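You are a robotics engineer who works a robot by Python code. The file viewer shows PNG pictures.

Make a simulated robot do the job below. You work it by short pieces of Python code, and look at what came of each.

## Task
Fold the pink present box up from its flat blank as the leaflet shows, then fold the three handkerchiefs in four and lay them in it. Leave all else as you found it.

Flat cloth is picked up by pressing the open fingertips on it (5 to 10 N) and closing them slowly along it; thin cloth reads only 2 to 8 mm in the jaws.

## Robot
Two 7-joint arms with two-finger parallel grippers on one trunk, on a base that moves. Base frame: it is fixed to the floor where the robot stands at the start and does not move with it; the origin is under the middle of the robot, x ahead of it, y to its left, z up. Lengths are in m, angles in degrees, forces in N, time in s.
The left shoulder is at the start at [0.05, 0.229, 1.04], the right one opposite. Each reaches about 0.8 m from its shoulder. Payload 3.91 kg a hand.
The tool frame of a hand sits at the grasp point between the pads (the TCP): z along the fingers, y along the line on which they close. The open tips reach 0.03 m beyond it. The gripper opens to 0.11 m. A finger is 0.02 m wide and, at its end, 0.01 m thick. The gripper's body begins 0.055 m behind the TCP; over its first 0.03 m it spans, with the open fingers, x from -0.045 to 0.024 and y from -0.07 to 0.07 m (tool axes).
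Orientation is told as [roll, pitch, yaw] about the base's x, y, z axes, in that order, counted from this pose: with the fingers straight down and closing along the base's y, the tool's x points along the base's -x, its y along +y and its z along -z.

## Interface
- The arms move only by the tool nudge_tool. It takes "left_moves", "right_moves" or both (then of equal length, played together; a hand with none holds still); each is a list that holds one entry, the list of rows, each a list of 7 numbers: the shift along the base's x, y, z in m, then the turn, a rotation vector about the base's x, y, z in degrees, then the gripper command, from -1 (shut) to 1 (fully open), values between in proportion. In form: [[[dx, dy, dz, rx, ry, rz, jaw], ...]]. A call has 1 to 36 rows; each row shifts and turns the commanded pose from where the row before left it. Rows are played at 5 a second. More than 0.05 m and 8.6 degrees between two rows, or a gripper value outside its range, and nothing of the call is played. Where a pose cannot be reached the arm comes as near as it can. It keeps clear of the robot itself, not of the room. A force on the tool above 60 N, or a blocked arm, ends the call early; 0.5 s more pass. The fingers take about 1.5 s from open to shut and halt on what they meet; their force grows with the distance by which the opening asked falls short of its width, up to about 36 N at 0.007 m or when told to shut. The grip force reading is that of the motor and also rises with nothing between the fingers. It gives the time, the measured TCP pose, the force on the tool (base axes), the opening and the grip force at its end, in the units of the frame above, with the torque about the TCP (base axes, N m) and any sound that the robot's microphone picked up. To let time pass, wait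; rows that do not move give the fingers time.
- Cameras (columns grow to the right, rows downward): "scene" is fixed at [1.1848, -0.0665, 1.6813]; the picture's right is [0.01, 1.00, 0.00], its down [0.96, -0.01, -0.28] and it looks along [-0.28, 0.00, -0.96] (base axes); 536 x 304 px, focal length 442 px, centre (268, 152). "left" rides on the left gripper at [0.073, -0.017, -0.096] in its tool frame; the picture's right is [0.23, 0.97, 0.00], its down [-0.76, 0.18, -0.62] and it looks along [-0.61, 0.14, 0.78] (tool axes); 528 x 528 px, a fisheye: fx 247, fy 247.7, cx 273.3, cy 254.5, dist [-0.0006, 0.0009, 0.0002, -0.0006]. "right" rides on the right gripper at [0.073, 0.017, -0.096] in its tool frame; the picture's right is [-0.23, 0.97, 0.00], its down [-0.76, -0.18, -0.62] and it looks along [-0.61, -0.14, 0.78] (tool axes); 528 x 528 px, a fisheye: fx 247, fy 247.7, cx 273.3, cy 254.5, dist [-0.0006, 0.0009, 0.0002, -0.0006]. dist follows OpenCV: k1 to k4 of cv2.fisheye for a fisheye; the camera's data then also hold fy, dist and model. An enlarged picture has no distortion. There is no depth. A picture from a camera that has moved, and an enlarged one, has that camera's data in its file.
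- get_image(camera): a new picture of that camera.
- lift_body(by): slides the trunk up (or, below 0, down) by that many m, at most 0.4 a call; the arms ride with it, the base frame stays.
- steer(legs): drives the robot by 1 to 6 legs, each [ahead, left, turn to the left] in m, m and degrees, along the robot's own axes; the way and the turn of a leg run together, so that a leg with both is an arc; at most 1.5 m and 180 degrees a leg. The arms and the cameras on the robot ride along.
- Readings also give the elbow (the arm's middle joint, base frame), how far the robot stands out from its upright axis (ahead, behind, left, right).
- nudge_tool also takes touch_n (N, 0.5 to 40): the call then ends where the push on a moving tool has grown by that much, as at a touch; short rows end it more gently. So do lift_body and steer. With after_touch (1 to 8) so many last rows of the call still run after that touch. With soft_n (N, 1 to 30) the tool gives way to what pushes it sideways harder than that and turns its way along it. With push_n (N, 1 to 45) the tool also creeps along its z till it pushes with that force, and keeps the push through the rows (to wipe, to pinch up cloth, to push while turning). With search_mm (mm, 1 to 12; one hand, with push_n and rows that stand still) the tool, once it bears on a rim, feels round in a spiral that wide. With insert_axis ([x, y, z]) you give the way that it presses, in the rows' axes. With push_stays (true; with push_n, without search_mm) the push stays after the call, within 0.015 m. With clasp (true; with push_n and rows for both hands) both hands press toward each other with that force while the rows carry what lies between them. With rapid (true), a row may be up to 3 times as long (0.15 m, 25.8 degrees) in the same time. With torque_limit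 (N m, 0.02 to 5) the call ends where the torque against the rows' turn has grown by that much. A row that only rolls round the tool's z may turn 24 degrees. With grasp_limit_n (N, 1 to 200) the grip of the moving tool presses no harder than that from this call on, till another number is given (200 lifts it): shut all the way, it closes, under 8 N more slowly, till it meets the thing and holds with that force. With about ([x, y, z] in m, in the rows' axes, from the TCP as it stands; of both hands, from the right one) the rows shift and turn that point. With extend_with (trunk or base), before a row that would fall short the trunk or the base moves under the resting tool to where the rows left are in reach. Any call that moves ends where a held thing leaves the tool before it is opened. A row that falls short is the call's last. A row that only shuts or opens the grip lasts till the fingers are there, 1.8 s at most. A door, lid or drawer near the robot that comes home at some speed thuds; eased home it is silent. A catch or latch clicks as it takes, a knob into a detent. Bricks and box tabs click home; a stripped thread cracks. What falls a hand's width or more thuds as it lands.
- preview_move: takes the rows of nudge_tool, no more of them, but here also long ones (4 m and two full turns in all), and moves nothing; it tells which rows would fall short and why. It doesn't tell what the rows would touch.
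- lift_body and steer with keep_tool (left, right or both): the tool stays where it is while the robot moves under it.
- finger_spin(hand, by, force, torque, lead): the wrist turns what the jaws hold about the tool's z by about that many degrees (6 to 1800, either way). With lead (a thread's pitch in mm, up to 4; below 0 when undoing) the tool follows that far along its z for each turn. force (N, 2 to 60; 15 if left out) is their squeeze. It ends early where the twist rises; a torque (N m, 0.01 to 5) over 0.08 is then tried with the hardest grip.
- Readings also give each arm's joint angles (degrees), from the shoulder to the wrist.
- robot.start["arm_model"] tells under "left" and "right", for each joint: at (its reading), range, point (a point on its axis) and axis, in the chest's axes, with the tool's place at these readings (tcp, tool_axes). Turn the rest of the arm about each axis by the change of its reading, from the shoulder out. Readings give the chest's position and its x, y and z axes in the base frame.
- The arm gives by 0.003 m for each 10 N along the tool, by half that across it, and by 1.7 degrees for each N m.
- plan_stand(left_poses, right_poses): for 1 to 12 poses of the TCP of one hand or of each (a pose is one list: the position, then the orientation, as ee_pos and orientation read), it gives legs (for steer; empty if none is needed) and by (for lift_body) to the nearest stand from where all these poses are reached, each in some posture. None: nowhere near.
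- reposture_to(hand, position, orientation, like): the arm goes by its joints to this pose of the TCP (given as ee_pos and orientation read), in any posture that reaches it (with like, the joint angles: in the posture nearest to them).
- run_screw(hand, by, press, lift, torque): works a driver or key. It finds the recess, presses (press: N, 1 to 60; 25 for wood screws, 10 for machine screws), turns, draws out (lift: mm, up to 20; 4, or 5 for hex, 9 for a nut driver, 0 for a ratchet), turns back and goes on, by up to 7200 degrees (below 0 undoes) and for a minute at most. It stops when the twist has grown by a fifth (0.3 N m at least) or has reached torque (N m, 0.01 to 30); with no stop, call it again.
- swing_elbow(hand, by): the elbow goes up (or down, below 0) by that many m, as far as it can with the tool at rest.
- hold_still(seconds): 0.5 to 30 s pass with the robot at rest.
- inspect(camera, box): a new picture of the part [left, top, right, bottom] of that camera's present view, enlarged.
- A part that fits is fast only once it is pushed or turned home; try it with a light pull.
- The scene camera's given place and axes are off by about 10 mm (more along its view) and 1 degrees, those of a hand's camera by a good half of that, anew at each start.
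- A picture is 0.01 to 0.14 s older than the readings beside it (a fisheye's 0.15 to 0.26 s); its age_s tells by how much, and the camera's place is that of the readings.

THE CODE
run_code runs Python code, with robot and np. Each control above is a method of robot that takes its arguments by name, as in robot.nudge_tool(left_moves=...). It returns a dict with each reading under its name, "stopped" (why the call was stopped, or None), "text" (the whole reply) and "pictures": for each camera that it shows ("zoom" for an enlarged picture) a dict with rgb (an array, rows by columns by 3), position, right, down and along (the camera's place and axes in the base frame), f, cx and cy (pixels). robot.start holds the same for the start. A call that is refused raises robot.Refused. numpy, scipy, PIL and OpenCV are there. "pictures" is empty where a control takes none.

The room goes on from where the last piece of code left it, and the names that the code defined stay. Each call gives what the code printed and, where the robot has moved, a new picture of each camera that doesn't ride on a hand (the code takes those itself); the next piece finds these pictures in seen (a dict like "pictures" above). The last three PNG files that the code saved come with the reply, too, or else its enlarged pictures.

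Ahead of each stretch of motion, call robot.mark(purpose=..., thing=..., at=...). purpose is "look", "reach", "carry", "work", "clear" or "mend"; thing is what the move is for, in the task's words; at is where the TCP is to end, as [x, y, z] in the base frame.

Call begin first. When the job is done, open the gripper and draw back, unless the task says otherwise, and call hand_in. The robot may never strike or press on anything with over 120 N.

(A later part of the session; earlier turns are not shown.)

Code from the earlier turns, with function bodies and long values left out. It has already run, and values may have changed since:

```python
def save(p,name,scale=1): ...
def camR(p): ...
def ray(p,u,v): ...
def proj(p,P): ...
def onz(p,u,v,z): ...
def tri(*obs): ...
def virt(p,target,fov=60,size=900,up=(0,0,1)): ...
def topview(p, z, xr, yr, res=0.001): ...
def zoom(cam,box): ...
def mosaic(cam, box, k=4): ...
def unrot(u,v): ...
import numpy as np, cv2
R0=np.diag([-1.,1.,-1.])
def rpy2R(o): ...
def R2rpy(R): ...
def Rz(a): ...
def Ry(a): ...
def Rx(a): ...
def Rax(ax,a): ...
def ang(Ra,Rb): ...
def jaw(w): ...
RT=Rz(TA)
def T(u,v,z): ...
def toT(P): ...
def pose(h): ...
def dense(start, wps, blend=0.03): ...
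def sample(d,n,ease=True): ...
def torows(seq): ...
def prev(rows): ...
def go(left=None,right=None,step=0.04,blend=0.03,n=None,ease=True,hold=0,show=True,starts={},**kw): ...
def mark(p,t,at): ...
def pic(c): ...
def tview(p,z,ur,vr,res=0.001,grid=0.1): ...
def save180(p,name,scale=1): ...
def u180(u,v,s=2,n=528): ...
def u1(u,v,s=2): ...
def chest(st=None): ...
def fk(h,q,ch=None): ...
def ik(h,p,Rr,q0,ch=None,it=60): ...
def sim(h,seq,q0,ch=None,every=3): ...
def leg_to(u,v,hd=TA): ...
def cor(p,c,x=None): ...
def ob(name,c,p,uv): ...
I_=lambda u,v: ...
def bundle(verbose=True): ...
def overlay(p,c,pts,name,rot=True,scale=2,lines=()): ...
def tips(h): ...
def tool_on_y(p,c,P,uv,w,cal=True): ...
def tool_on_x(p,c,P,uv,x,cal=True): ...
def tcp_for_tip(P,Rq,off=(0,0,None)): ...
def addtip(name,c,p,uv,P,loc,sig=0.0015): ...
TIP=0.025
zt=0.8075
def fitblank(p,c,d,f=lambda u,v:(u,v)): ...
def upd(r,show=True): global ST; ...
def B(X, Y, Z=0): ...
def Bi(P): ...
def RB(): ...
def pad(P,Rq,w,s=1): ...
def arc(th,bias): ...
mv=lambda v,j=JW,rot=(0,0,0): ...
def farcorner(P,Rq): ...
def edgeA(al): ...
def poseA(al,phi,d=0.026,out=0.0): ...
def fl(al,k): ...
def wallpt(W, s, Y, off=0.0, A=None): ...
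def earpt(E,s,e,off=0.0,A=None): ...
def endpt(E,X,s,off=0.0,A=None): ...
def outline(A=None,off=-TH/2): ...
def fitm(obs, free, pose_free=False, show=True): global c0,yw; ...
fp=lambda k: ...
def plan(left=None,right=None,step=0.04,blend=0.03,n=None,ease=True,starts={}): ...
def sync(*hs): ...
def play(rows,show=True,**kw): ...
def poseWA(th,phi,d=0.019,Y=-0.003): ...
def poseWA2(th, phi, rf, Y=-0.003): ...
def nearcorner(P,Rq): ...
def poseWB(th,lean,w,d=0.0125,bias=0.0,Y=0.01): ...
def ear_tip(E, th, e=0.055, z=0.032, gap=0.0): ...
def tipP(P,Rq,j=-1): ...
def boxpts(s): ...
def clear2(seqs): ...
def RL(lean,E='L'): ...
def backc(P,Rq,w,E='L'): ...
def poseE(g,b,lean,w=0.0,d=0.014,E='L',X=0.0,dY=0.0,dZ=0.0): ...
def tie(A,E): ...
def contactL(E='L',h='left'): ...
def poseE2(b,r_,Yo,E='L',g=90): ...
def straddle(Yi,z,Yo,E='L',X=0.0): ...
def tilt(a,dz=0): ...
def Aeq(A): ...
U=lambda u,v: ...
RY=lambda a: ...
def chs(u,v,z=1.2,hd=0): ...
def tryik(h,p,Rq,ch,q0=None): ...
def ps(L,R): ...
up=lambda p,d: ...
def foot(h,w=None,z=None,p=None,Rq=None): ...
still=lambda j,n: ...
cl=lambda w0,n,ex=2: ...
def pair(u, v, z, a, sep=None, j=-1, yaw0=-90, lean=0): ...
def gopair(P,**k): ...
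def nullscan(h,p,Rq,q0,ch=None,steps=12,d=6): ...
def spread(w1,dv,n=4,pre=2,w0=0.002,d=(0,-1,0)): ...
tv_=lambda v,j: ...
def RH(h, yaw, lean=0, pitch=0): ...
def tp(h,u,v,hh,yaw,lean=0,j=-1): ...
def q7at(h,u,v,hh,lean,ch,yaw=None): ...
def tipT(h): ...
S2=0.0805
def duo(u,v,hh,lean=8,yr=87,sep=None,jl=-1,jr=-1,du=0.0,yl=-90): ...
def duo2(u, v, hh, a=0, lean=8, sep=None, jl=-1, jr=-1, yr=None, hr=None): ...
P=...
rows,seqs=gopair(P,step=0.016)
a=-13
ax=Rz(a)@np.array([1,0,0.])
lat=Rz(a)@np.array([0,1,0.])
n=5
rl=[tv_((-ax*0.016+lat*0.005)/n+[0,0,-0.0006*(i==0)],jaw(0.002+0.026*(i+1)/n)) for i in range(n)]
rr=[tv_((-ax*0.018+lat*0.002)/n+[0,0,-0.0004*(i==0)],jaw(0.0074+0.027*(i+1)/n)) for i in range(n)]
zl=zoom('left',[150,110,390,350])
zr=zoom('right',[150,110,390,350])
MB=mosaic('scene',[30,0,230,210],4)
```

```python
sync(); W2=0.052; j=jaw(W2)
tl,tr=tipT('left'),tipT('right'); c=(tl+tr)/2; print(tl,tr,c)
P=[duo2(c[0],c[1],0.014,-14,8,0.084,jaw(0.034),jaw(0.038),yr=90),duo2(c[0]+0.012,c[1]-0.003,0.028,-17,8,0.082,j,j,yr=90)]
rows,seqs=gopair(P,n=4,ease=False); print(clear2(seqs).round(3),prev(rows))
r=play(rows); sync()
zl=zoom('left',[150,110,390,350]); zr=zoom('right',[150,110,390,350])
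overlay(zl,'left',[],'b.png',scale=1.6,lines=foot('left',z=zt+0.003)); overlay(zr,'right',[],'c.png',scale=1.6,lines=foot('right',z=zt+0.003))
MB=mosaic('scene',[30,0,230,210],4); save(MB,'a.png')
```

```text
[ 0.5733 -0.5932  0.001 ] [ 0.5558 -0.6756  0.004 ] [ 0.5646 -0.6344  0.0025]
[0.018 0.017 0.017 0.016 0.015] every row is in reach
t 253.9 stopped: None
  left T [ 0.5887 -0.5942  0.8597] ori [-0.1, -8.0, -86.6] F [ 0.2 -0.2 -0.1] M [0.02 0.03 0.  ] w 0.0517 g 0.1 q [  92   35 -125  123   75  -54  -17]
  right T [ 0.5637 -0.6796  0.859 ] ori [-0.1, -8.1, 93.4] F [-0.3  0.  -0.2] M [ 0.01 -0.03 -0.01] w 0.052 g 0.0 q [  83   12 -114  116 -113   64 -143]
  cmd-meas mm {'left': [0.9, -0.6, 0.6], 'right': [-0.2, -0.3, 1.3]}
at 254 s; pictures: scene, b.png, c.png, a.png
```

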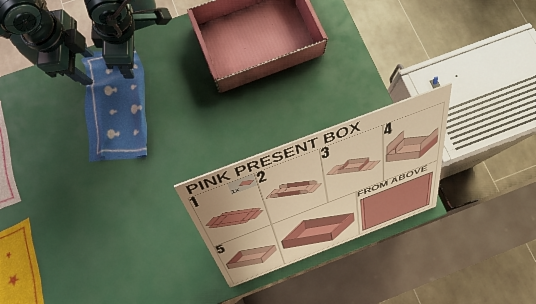

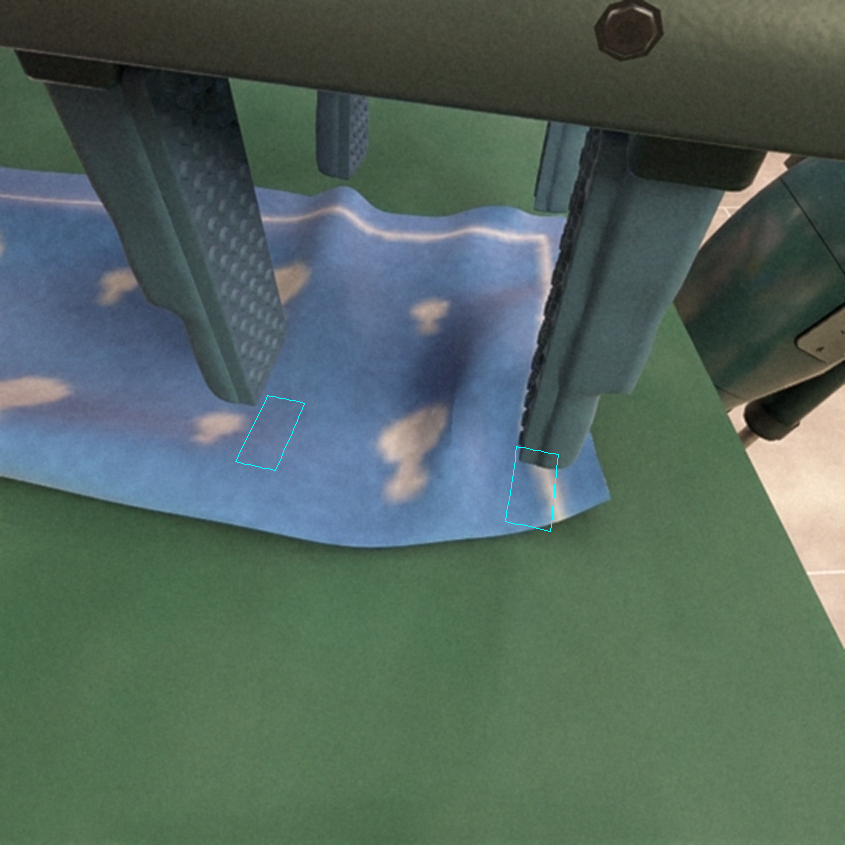

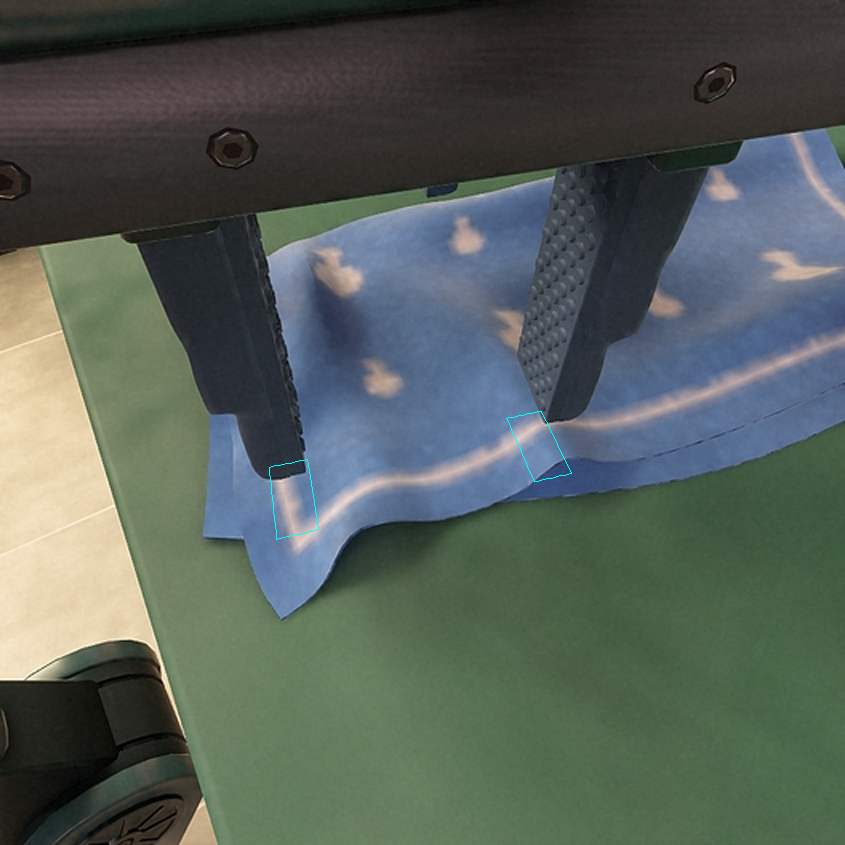

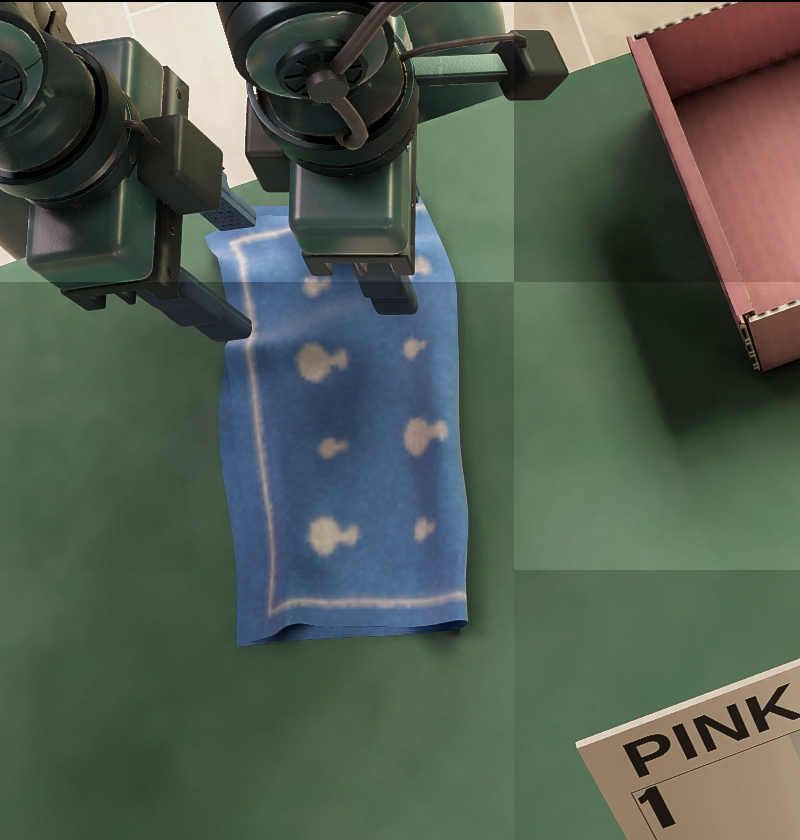

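```python
def hand2(h,u,v,hh,a,lean,j=-1,yaw=None):
    sg=1 if h=='left' else -1; yaw=(-90 if h=='left' else 90) if yaw is None else yaw
    Rq=RT@Rz(a)@Rx(-sg*lean)@Rz(yaw)@R0
    return (T(u,v,zt+hh)-TIP*Rq[:,2],Rq,j)
a=-17; ax=Rz(a)@np.array([1,0,0.]); lat=Rz(a)@np.array([0,1,0.])
tl,tr=tipT('left')-lat*0.002,tipT('right')+lat*0.005; print(tl,tr,np.linalg.norm(tl-tr))
rows,seqs=plan([hand2('left',tl[0],tl[1],0.007,a,12,j)],[hand2('right',tr[0],tr[1],0.009,a,7,j)],n=3,ease=False); print(clear2(seqs).round(3),prev(rows))
mark('mend','blue handkerchief: pinch both layers again',seqs['right'][-1][0])
r=play(rows,show=False)
r=play({'left':still(j,5),'right':still(j,5)},push_n=7)
zl=zoom('left',[150,110,390,350]); zr=zoom('right',[150,110,390,350]); save180(zl,'b.png',1.6); save180(zr,'c.png',1.6)
MB=mosaic('scene',[30,0,230,210],4); save(MB,'a.png')
```

```text
[ 0.5871 -0.5995  0.0274] [ 0.5663 -0.6715  0.0267] 0.07492000333123632
[0.015 0.014 0.014 0.013] every row is in reach
t 256.1 stopped: None
  left T [ 0.5882 -0.5962  0.8332] ori [0.3, -11.6, -86.6] F [0.2 1.3 8.5] M [ 0.1  -0.07  0.02] w 0.0515 g 0.0 q [  88   36 -125  120   72  -49  -19]
  right T [ 0.5648 -0.6736  0.8361] ori [0.1, -6.9, 93.0] F [ 0.8 -1.2  8.5] M [-0.12  0.05  0.03] w 0.052 g 0.0 q [  80   10 -116  111 -114   63 -144]
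  cmd-meas mm {'left': [0.0, 0.0, 0.0], 'right': [0.0, 0.0, 0.0]}
at 256 s; pictures: scene, b.png, c.png, a.png
```

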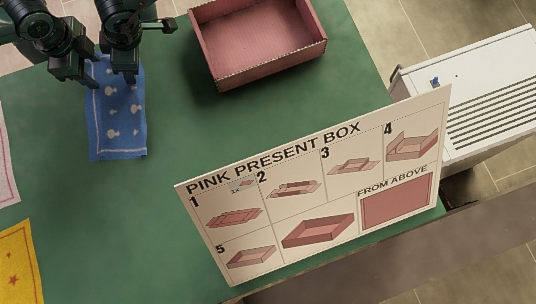

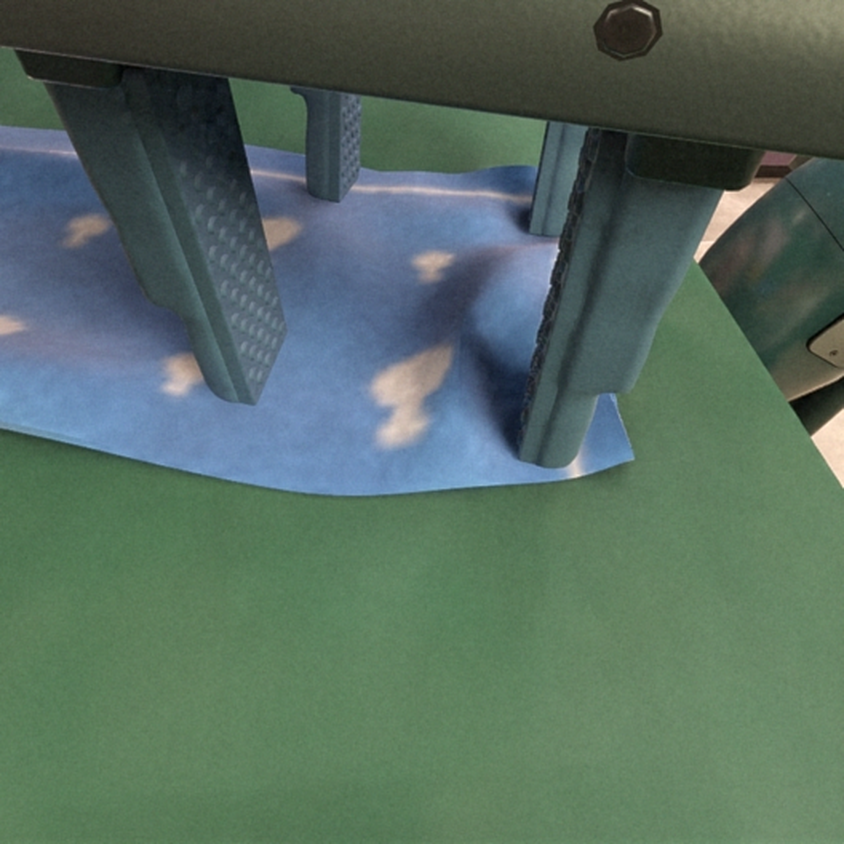

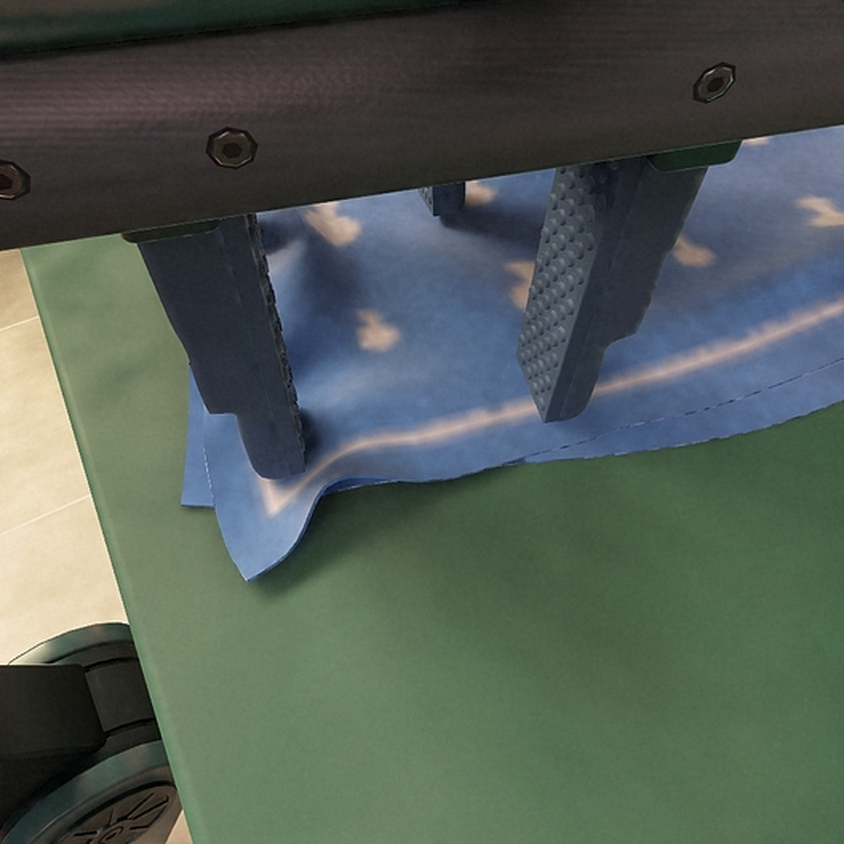

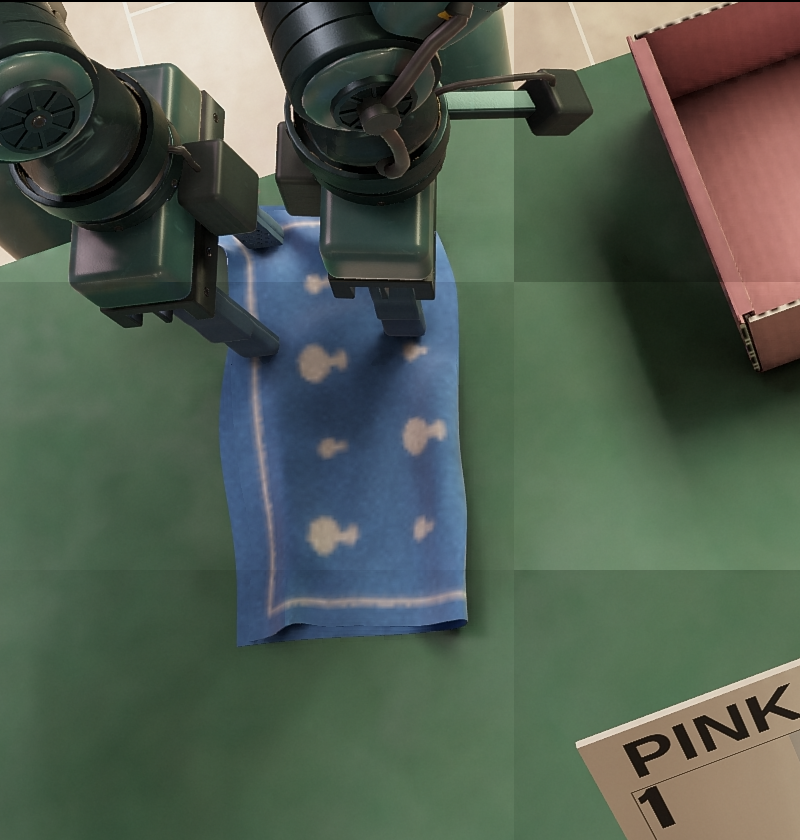

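```python
cl2=lambda w0,w1,n:[[0,0,0,0,0,0,float(jaw(w))] for w in np.linspace(w0,w1,n+1)[1:]]+still(-1,1)
r=play({'left':cl2(W2,0.016,7),'right':cl2(W2,0.016,7)},push_n=7)
zl=zoom('left',[190,140,350,300]); zr=zoom('right',[190,140,350,300]); save180(zl,'b.png',1.6); save180(zr,'c.png',1.6)
MB=mosaic('scene',[30,0,230,210],4); save(MB,'a.png')
```

```text
t 264.1 stopped: None
  left T [ 0.5876 -0.5963  0.8334] ori [0.4, -12.2, -87.0] F [-0.7 -0.7  7.3] M [ 0.04  0.05 -0.01] w 0.0025 g 35.4 q [  88   37 -125  120   72  -48  -20]
  right T [ 0.5652 -0.6732  0.8363] ori [0.2, -6.9, 93.1] F [ 0.2 -0.3  7.2] M [-0.08  0.02  0.01] w 0.0057 g 5.1 q [  81   10 -116  111 -114   63 -144]
  cmd-meas mm {'left': [0.0, 0.0, 0.0], 'right': [0.0, 0.0, 0.0]}
at 264 s; pictures: scene, b.png, c.png, a.png
```

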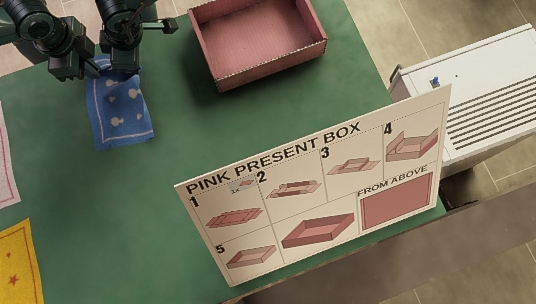

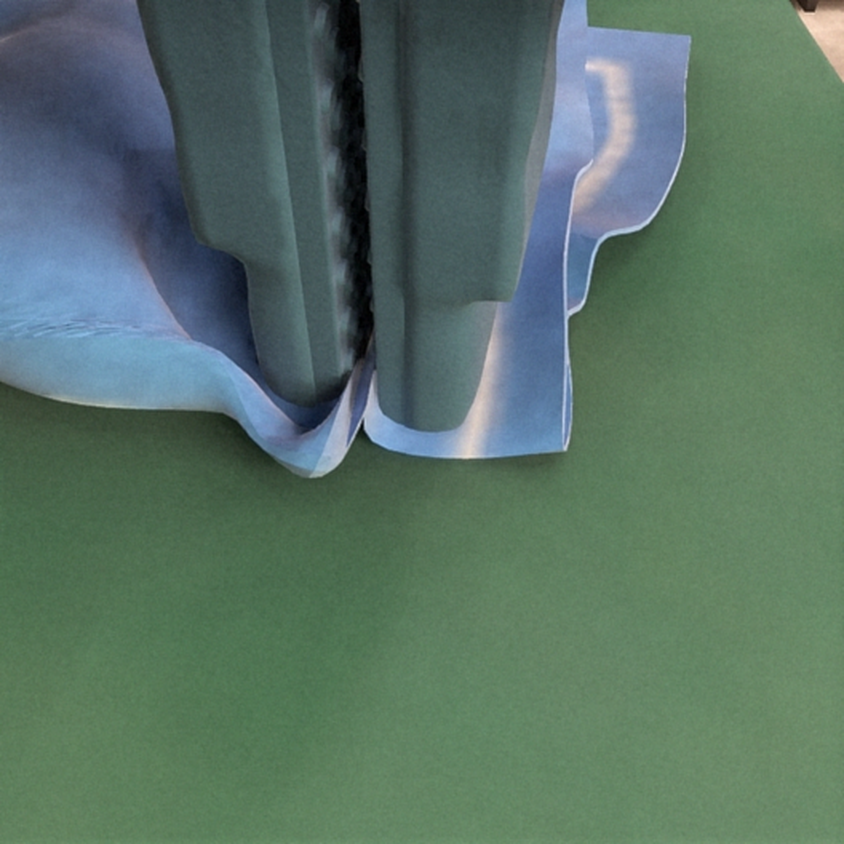

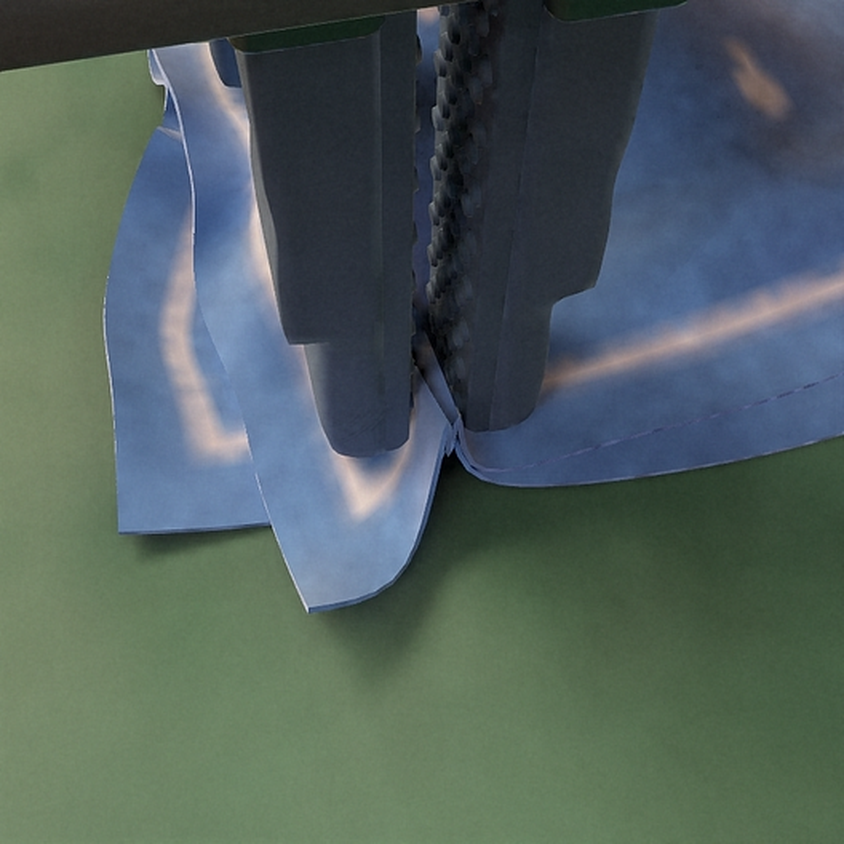

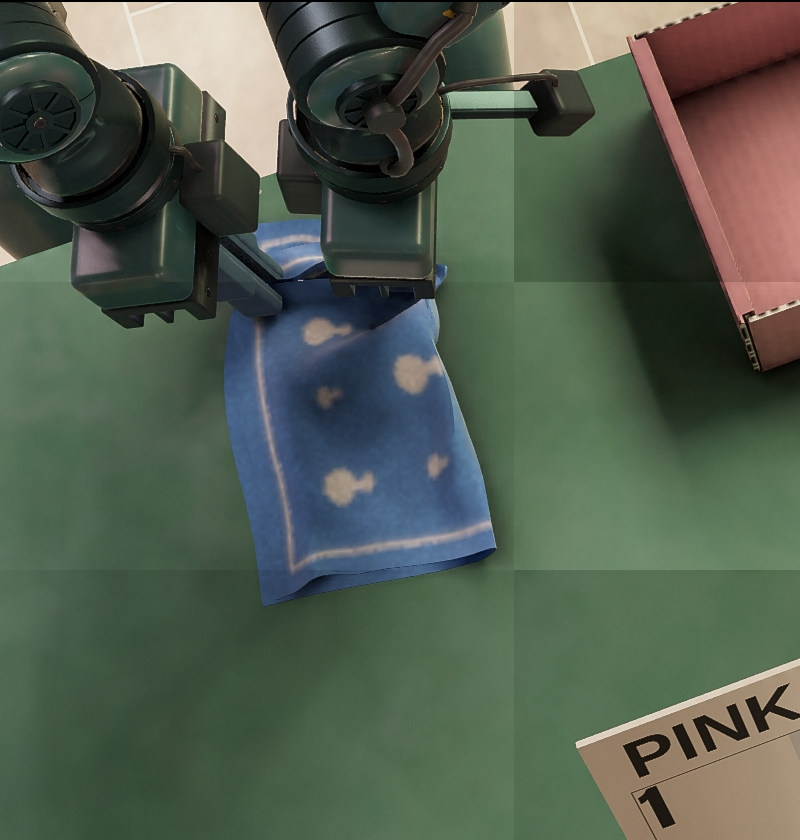

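```python
r=play({'right':still(-1,1)},grasp_limit_n=30)
zr=zoom('right',[190,140,350,300]); save180(zr,'c.png',1.6)
```

```text
t 264.6 stopped: None
  left T [ 0.5876 -0.5963  0.8334] ori [0.4, -12.2, -87.0] F [-1.3 -0.8  7.7] M [0.05 0.01 0.  ] w 0.0025 g 35.9 q [  88   37 -125  120   72  -48  -20]
  right T [ 0.5648 -0.6732  0.8364] ori [0.1, -7.0, 93.2] F [1.  1.2 4.6] M [-0.04 -0.04  0.  ] w 0.0039 g 30.4 q [  81   10 -116  111 -114   63 -144]
  cmd-meas mm {'left': [0.0, 0.0, 0.0], 'right': [0.3, -0.0, -0.1]}
at 265 s; pictures: scene, c.png
```

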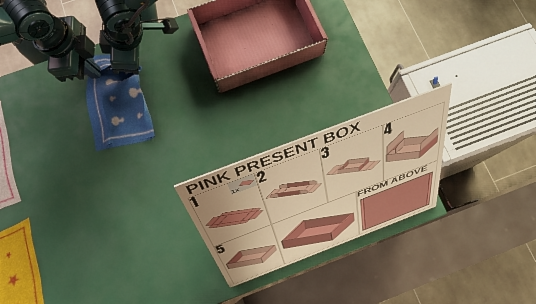

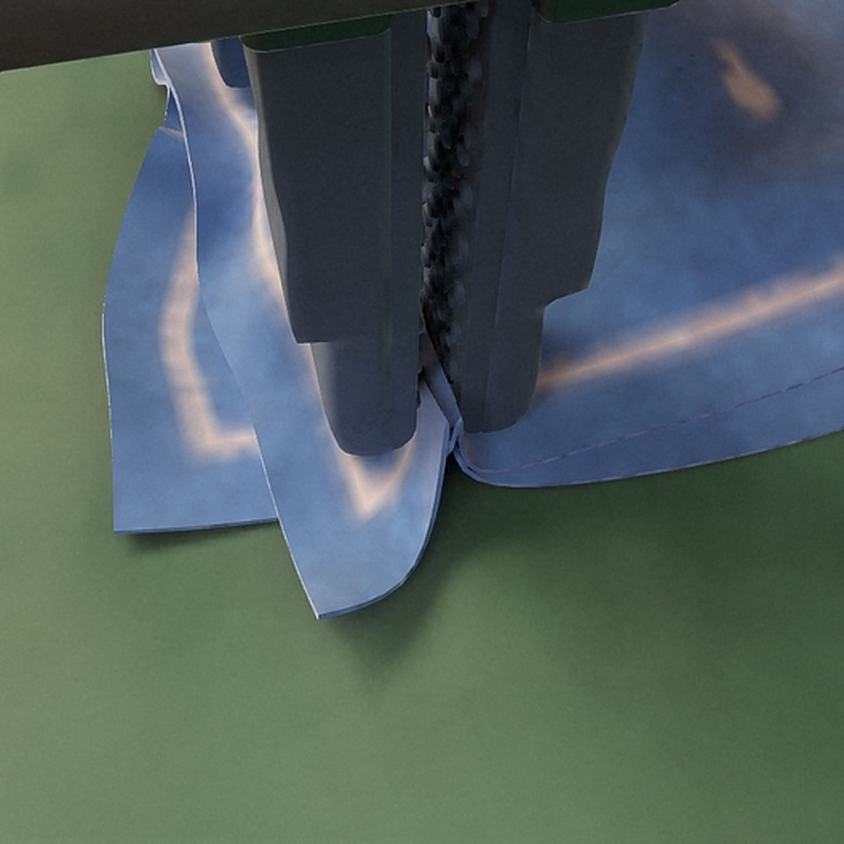

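```python
sync(); tl,tr=tipT('left'),tipT('right'); c=(tl+tr)/2; S2=float(np.linalg.norm((tl-tr)[:2])); print(tl,tr,c,S2)
def duo3(u,v,hh,a,ll=11,lr=8,sep=None,jl=-1,jr=-1,yr=90,dh=0.0):
    sep=S2 if sep is None else sep; d=Rz(a)@np.array([0,sep/2,0])
    return hand2('left',u+d[0],v+d[1],hh,a,ll,jl),hand2('right',u-d[0],v-d[1],hh+dh,a,lr,jr,yr)
P=[duo3(c[0],c[1],0.04,-17,12,7.5,dh=0.002)]
rows,seqs=gopair(P,n=4); print(clear2(seqs).round(3),prev(rows))
mark('work','blue handkerchief: second fold',P[-1][1][0])
r=play(rows); sync()
zl=zoom('left',[150,110,390,350]); zr=zoom('right',[150,110,390,350]); save180(zl,'b.png',1.6); save180(zr,'c.png',1.6)
MB=mosaic('scene',[30,0,230,210],4); save(MB,'a.png')
```

```text
[ 0.5862 -0.6014  0.0015] [ 0.5657 -0.6702  0.0041] [ 0.576  -0.6358  0.0028] 0.07184354785151338
[0.01 0.01 0.01 0.01 0.01] every row is in reach
t 265.8 stopped: None
  left T [ 0.5882 -0.5964  0.8698] ori [-0.2, -11.6, -86.8] F [-0.3 -1.3  0.1] M [ 0.03  0.02 -0.02] w 0.0025 g 35.8 q [  92   38 -123  124   78  -52  -21]
  right T [ 0.5652 -0.6739  0.8718] ori [0.2, -7.4, 93.1] F [ 0.4  1.3 -0.4] M [-0.04 -0.   -0.01] w 0.0039 g 30.4 q [  84   11 -112  115 -110   65 -143]
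  cmd-meas mm {'left': [-0.2, -0.1, 2.2], 'right': [-0.7, 0.6, 2.5]}
at 266 s; pictures: scene, b.png, c.png, a.png
```

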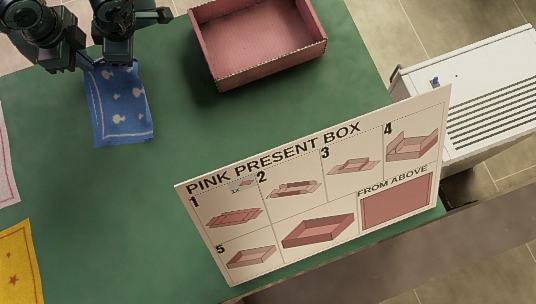

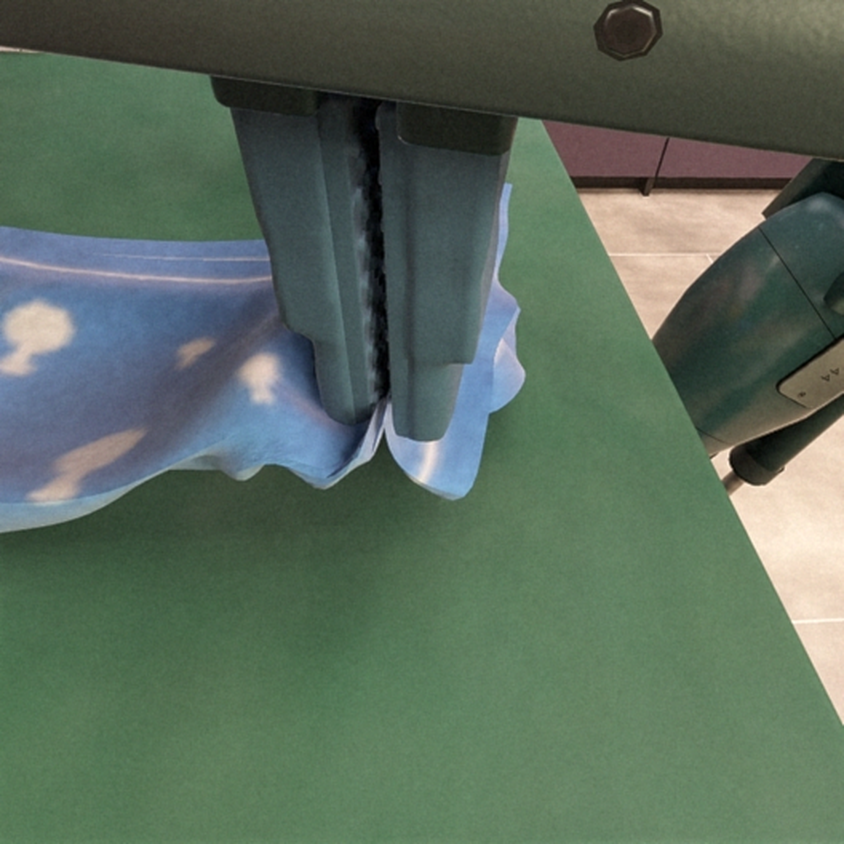

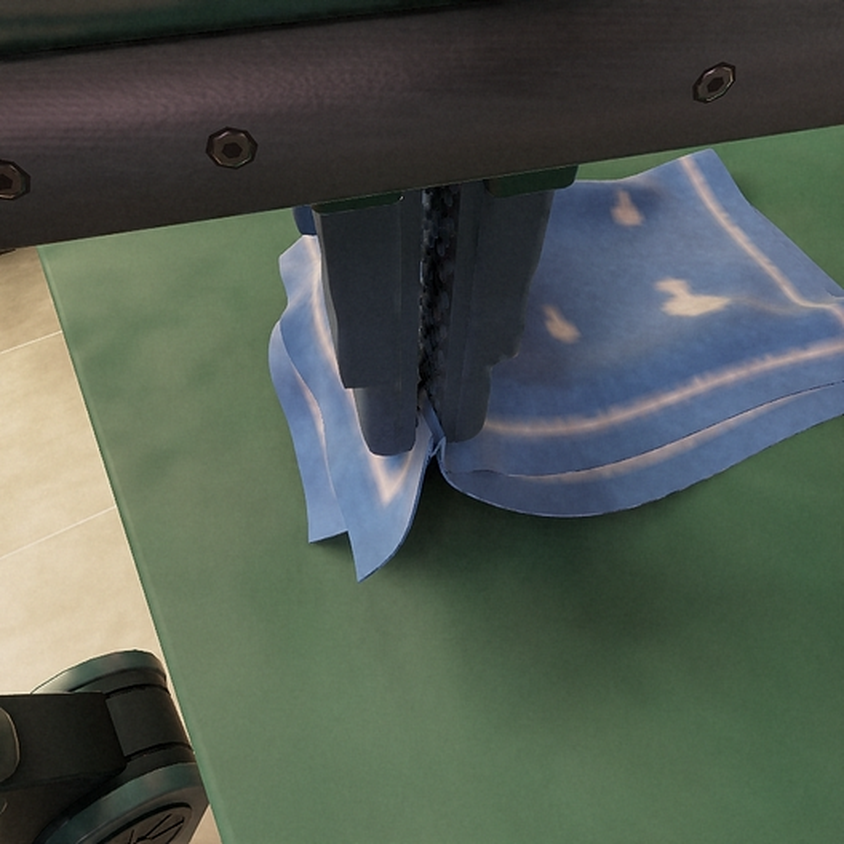

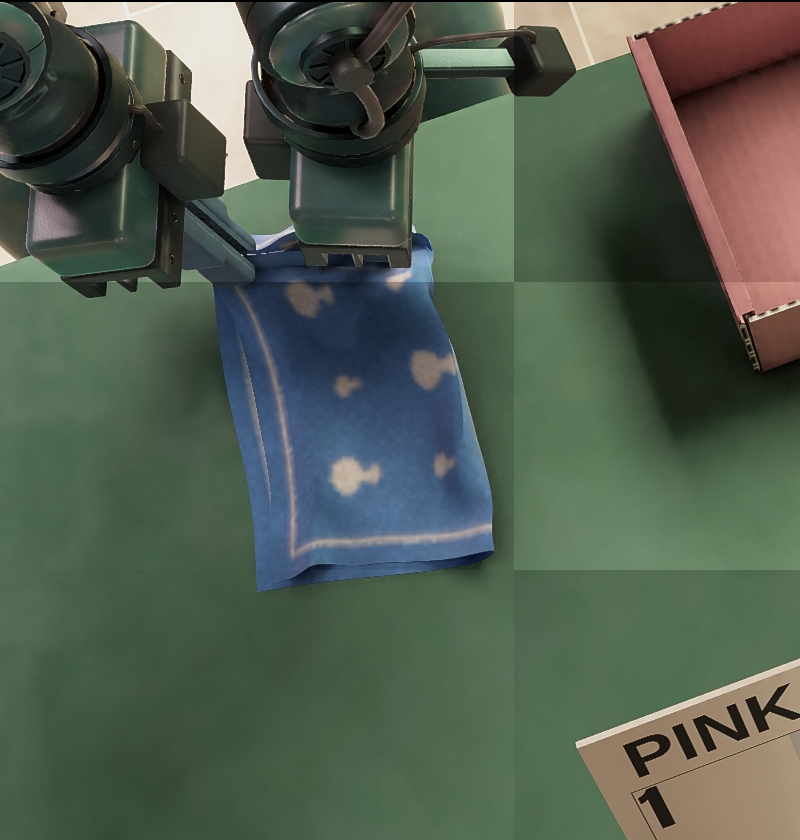

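```python
S2=0.0712
P=[duo3(0.572,-0.634,0.12,-19,12,9),duo3(0.560,-0.628,0.205,-22,12,9)]
Q=[P[-1],duo3(0.70,-0.685,0.045,-22,12,9),duo3(0.62,-0.652,0.005,-22,11,8)]
rows,seqs=gopair(P,step=0.028); ex={'left':torows([q[0] for q in Q]),'right':torows([q[1] for q in Q])}
print(len(rows['left']),clear2(seqs).round(3),prev({h:rows[h]+ex[h] for h in rows}))
mark('work','blue handkerchief: second fold',P[-1][1][0])
r=play(rows)
pl=pic('left'); pr=pic('right'); save180(pl,'b.png',2); save180(pr,'c.png',2)
MB=mosaic('scene',[0,0,200,160],4); save(MB,'a.png')
```

```text
8 [0.01  0.011 0.011 0.011 0.012 0.012 0.012 0.012 0.012] every row is in reach
t 267.8 stopped: None
  left T [ 0.5751 -0.5894  1.0365] ori [0.0, -12.2, -91.5] F [ 0.2 -0.5 -0.2] M [0.04 0.04 0.  ] w 0.0025 g 36.5 q [ 113   46 -109  133  107  -68  -31]
  right T [ 0.5444 -0.6648  1.0379] ori [-0.2, -8.9, 88.4] F [ 0.   0.1 -0.1] M [0.   0.01 0.  ] w 0.0039 g 29.7 q [ 101   12  -92  124  -88   78 -136]
  cmd-meas mm {'left': [0.2, -0.7, 0.5], 'right': [0.8, 0.1, -0.7]}
at 269 s; pictures: scene, b.png, c.png, a.png
```

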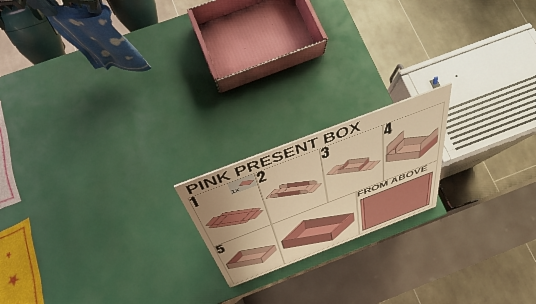

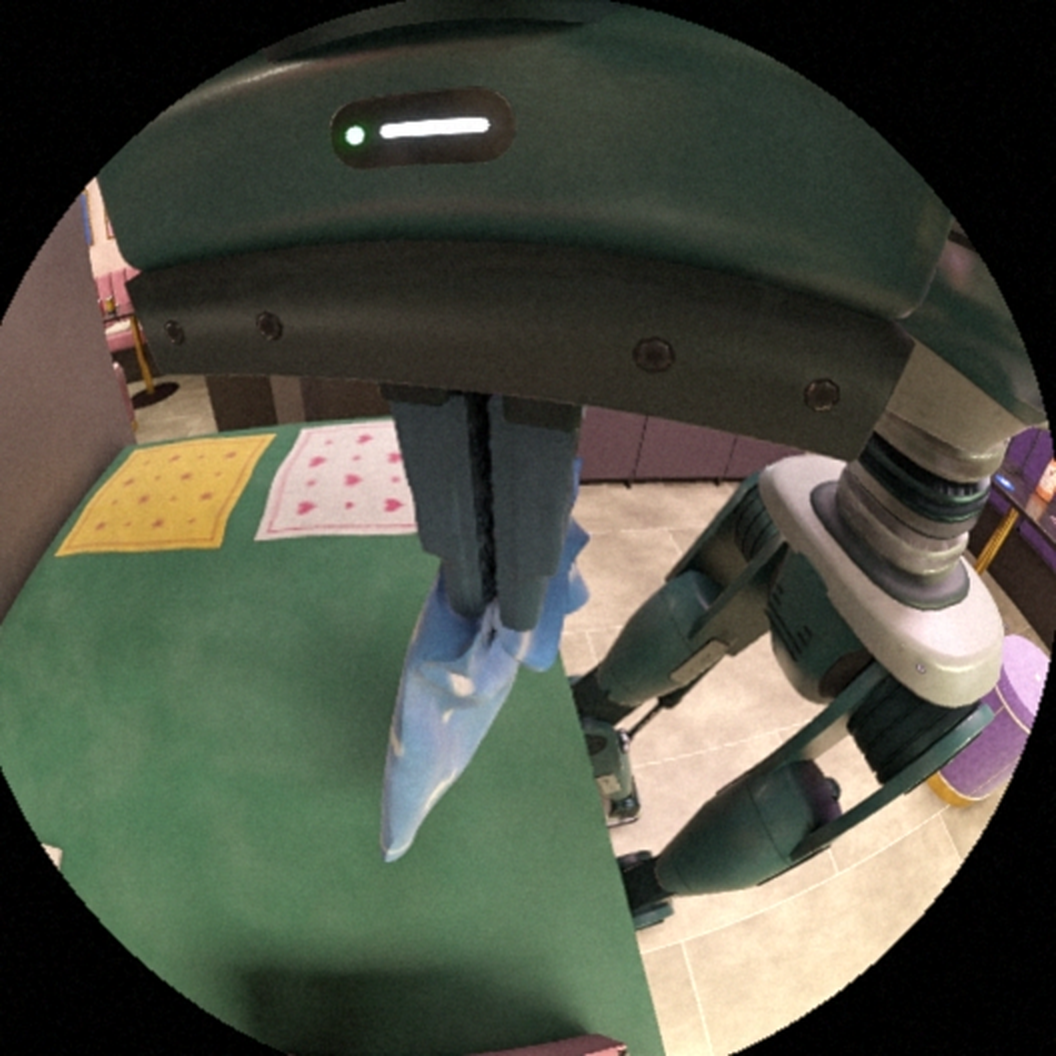

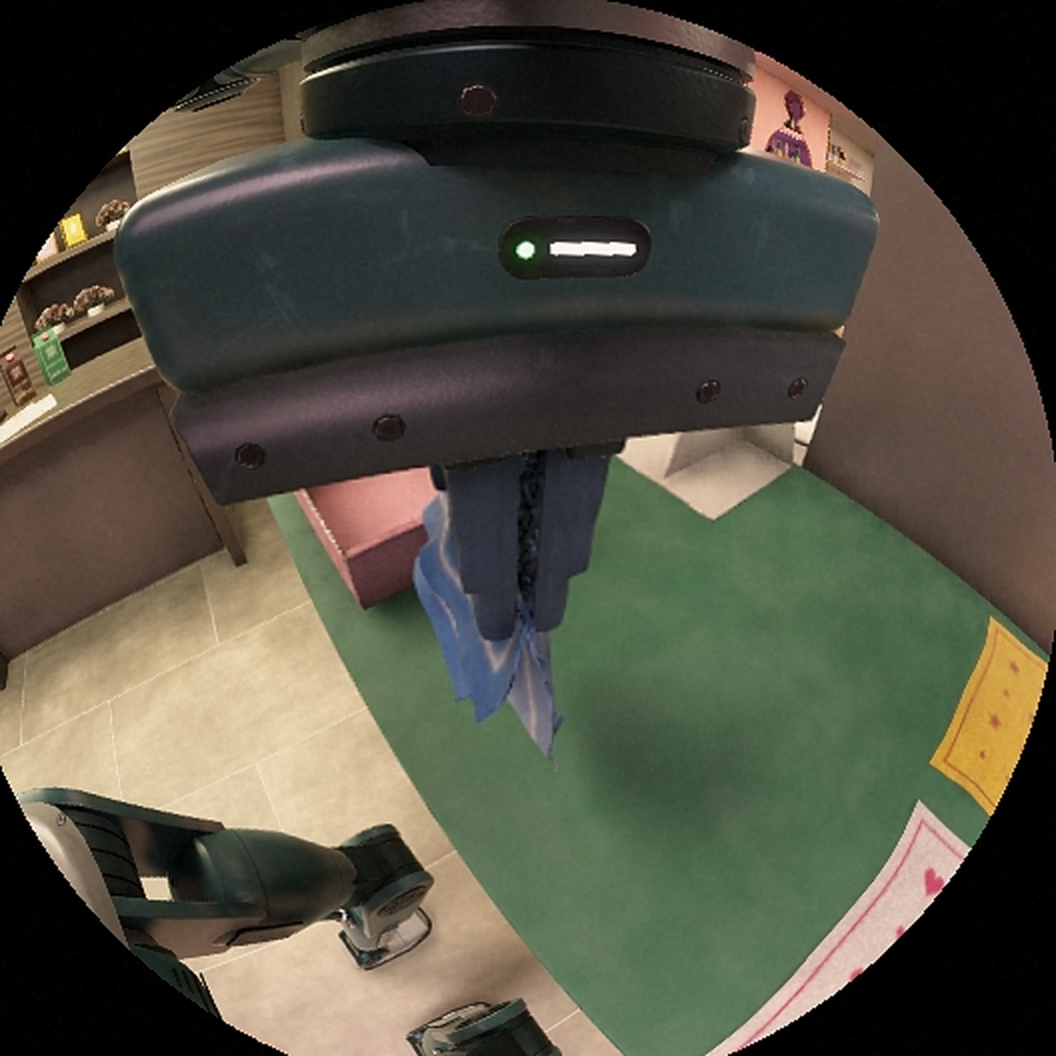

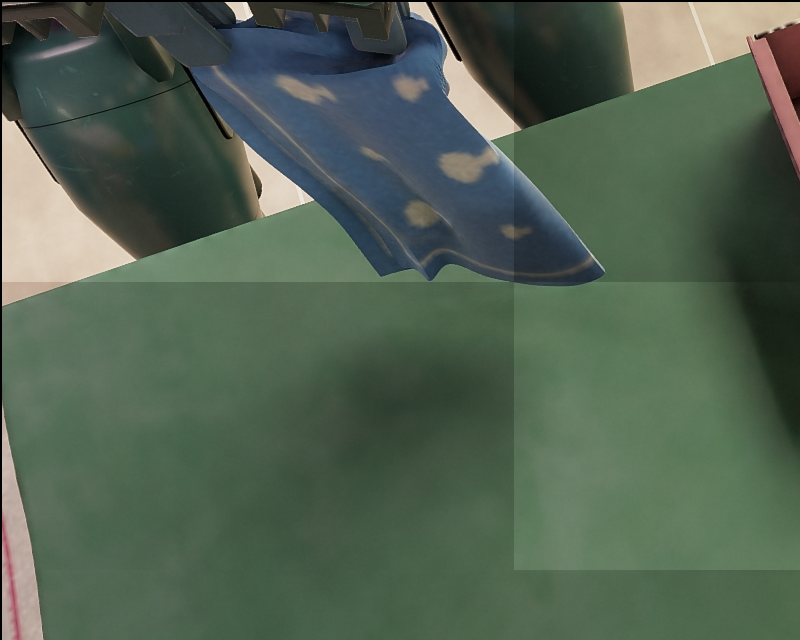

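```python
S=cor(MB,'scene'); qL,qR=cor(pl,'left'),cor(pr,'right')
for nm,obs in(('crease corner',((S,604,272),(qL,*u180(392,860)))),('free corner',((S,382,276),(qR,*u180(556,770)))),('top corner',((S,430,281),(qR,*u180(563,716)))),('L motif',((S,410,89),(qL,*u180(457,684))))):
    X,e=tri(*obs); print(nm,(toT(X)-[0,0,zt]).round(3),e.round(4))
print(tipT('left'),tipT('right'))
zl=zoom('left',[200,70,370,260]); save180(zl,'a.png',1.7); zs=zoom('scene',[40,0,160,80]); save(zs,'b.png',2)
```

```text
crease corner [ 0.629 -0.555  0.059] [0.0035 0.0035]
free corner [ 0.573 -0.663  0.027] [0.0007 0.0007]
top corner [ 0.594 -0.639  0.042] [0.0025 0.0025]
L motif [ 0.586 -0.588  0.177] [0.0045 0.0045]
[ 0.5732 -0.5943  0.2046] [ 0.5459 -0.6612  0.2057]
at 269 s; pictures: a.png, b.png
```

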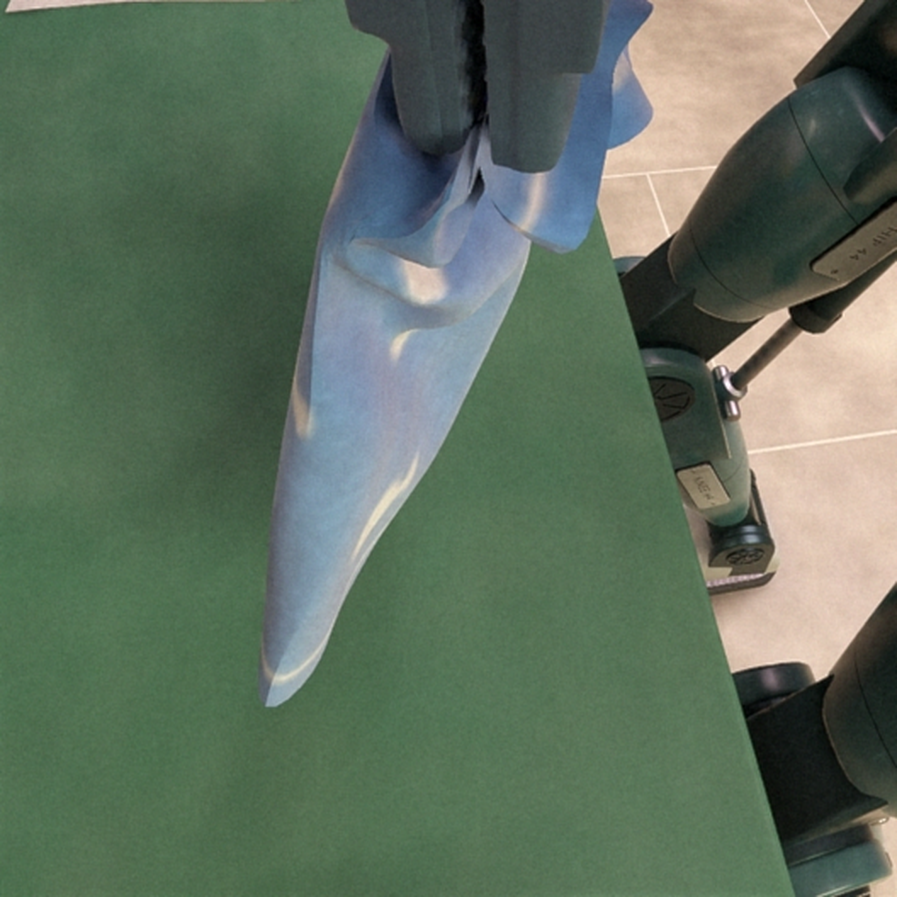

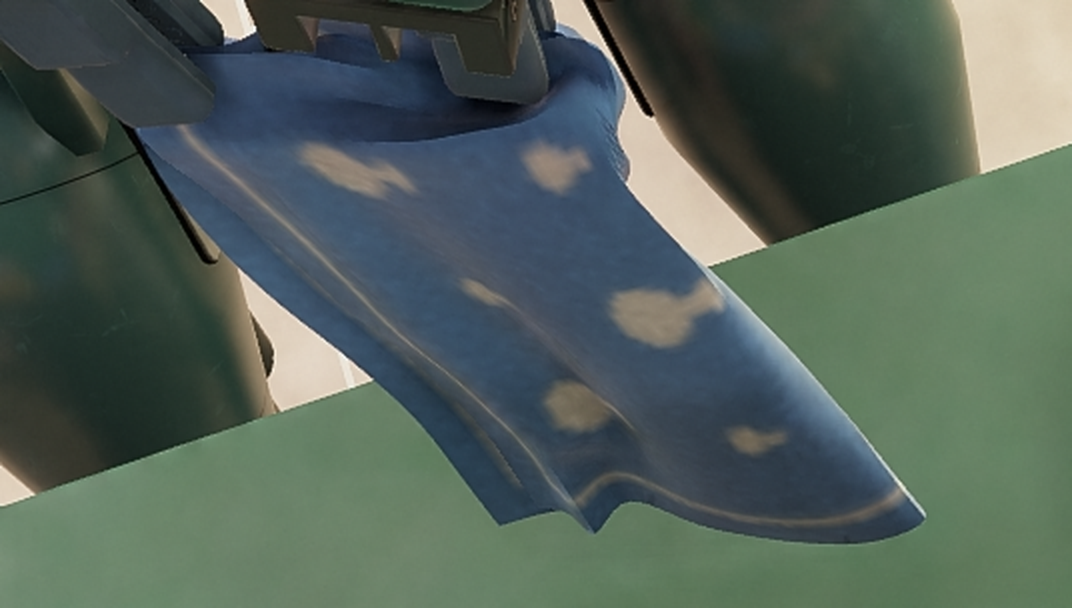

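```python
def hand2(h,u,v,hh,a,lean,j=-1,yaw=None,pitch=0):
    sg=1 if h=='left' else -1; yaw=(-90 if h=='left' else 90) if yaw is None else yaw
    Rq=RT@Rz(a)@Ry(pitch)@Rx(-sg*lean)@Rz(yaw)@R0
    return (T(u,v,zt+hh)-TIP*Rq[:,2],Rq,j)
def duo3(u,v,hh,a,ll=11,lr=8,sep=None,jl=-1,jr=-1,yr=90,dh=0.0,pitch=0):
    sep=S2 if sep is None else sep; d=Rz(a)@np.array([0,sep/2,0])
    return hand2('left',u+d[0],v+d[1],hh,a,ll,jl,None,pitch),hand2('right',u-d[0],v-d[1],hh+dh,a,lr,jr,yr,pitch)
P=[duo3(0.53,-0.616,0.19,-22,12,9,pitch=28)]
Q=[P[-1],duo3(0.60,-0.644,0.145,-22,12,9,pitch=22),duo3(0.66,-0.668,0.09,-22,12,9,pitch=10),duo3(0.71,-0.69,0.04,-22,12,9,yr=86)]
rows,seqs=gopair(P,step=0.035); ex={'left':torows([q[0] for q in Q]),'right':torows([q[1] for q in Q])}
t=prev({h:rows[h]+ex[h] for h in rows}); print(len(rows['left']),clear2(seqs).round(3),t)
if 'every row' in prev(rows):
    mark('work','blue handkerchief: second fold',P[-1][1][0])
    r=play(rows)
    pl=pic('left'); pr=pic('right'); save180(pl,'b.png',2); save180(pr,'c.png',2)
    MB=mosaic('scene',[0,0,200,160],4); save(MB,'a.png')
```

```text
7 [0.012 0.012 0.012 0.012 0.012 0.012 0.012 0.012] every row is in reach
t 270.4 stopped: None
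  left T [ 0.5566 -0.5816  1.0187] ori [-28.8, -10.7, -85.5] F [ 0.7 -0.6  0.4] M [ 0.03  0.04 -0.03] w 0.0025 g 35.5 q [ 106   38 -111  118  126  -81  -38]
  right T [ 0.526  -0.6567  1.0197] ori [28.3, -8.0, 84.1] F [ 0.6 -0.  -0.3] M [0.01 0.04 0.05] w 0.0039 g 29.7 q [  86   20  -88  118  -74   70 -151]
  cmd-meas mm {'left': [-0.7, -0.8, 0.4], 'right': [-0.1, -0.3, -0.4]}
at 271 s; pictures: scene, b.png, c.png, a.png
```

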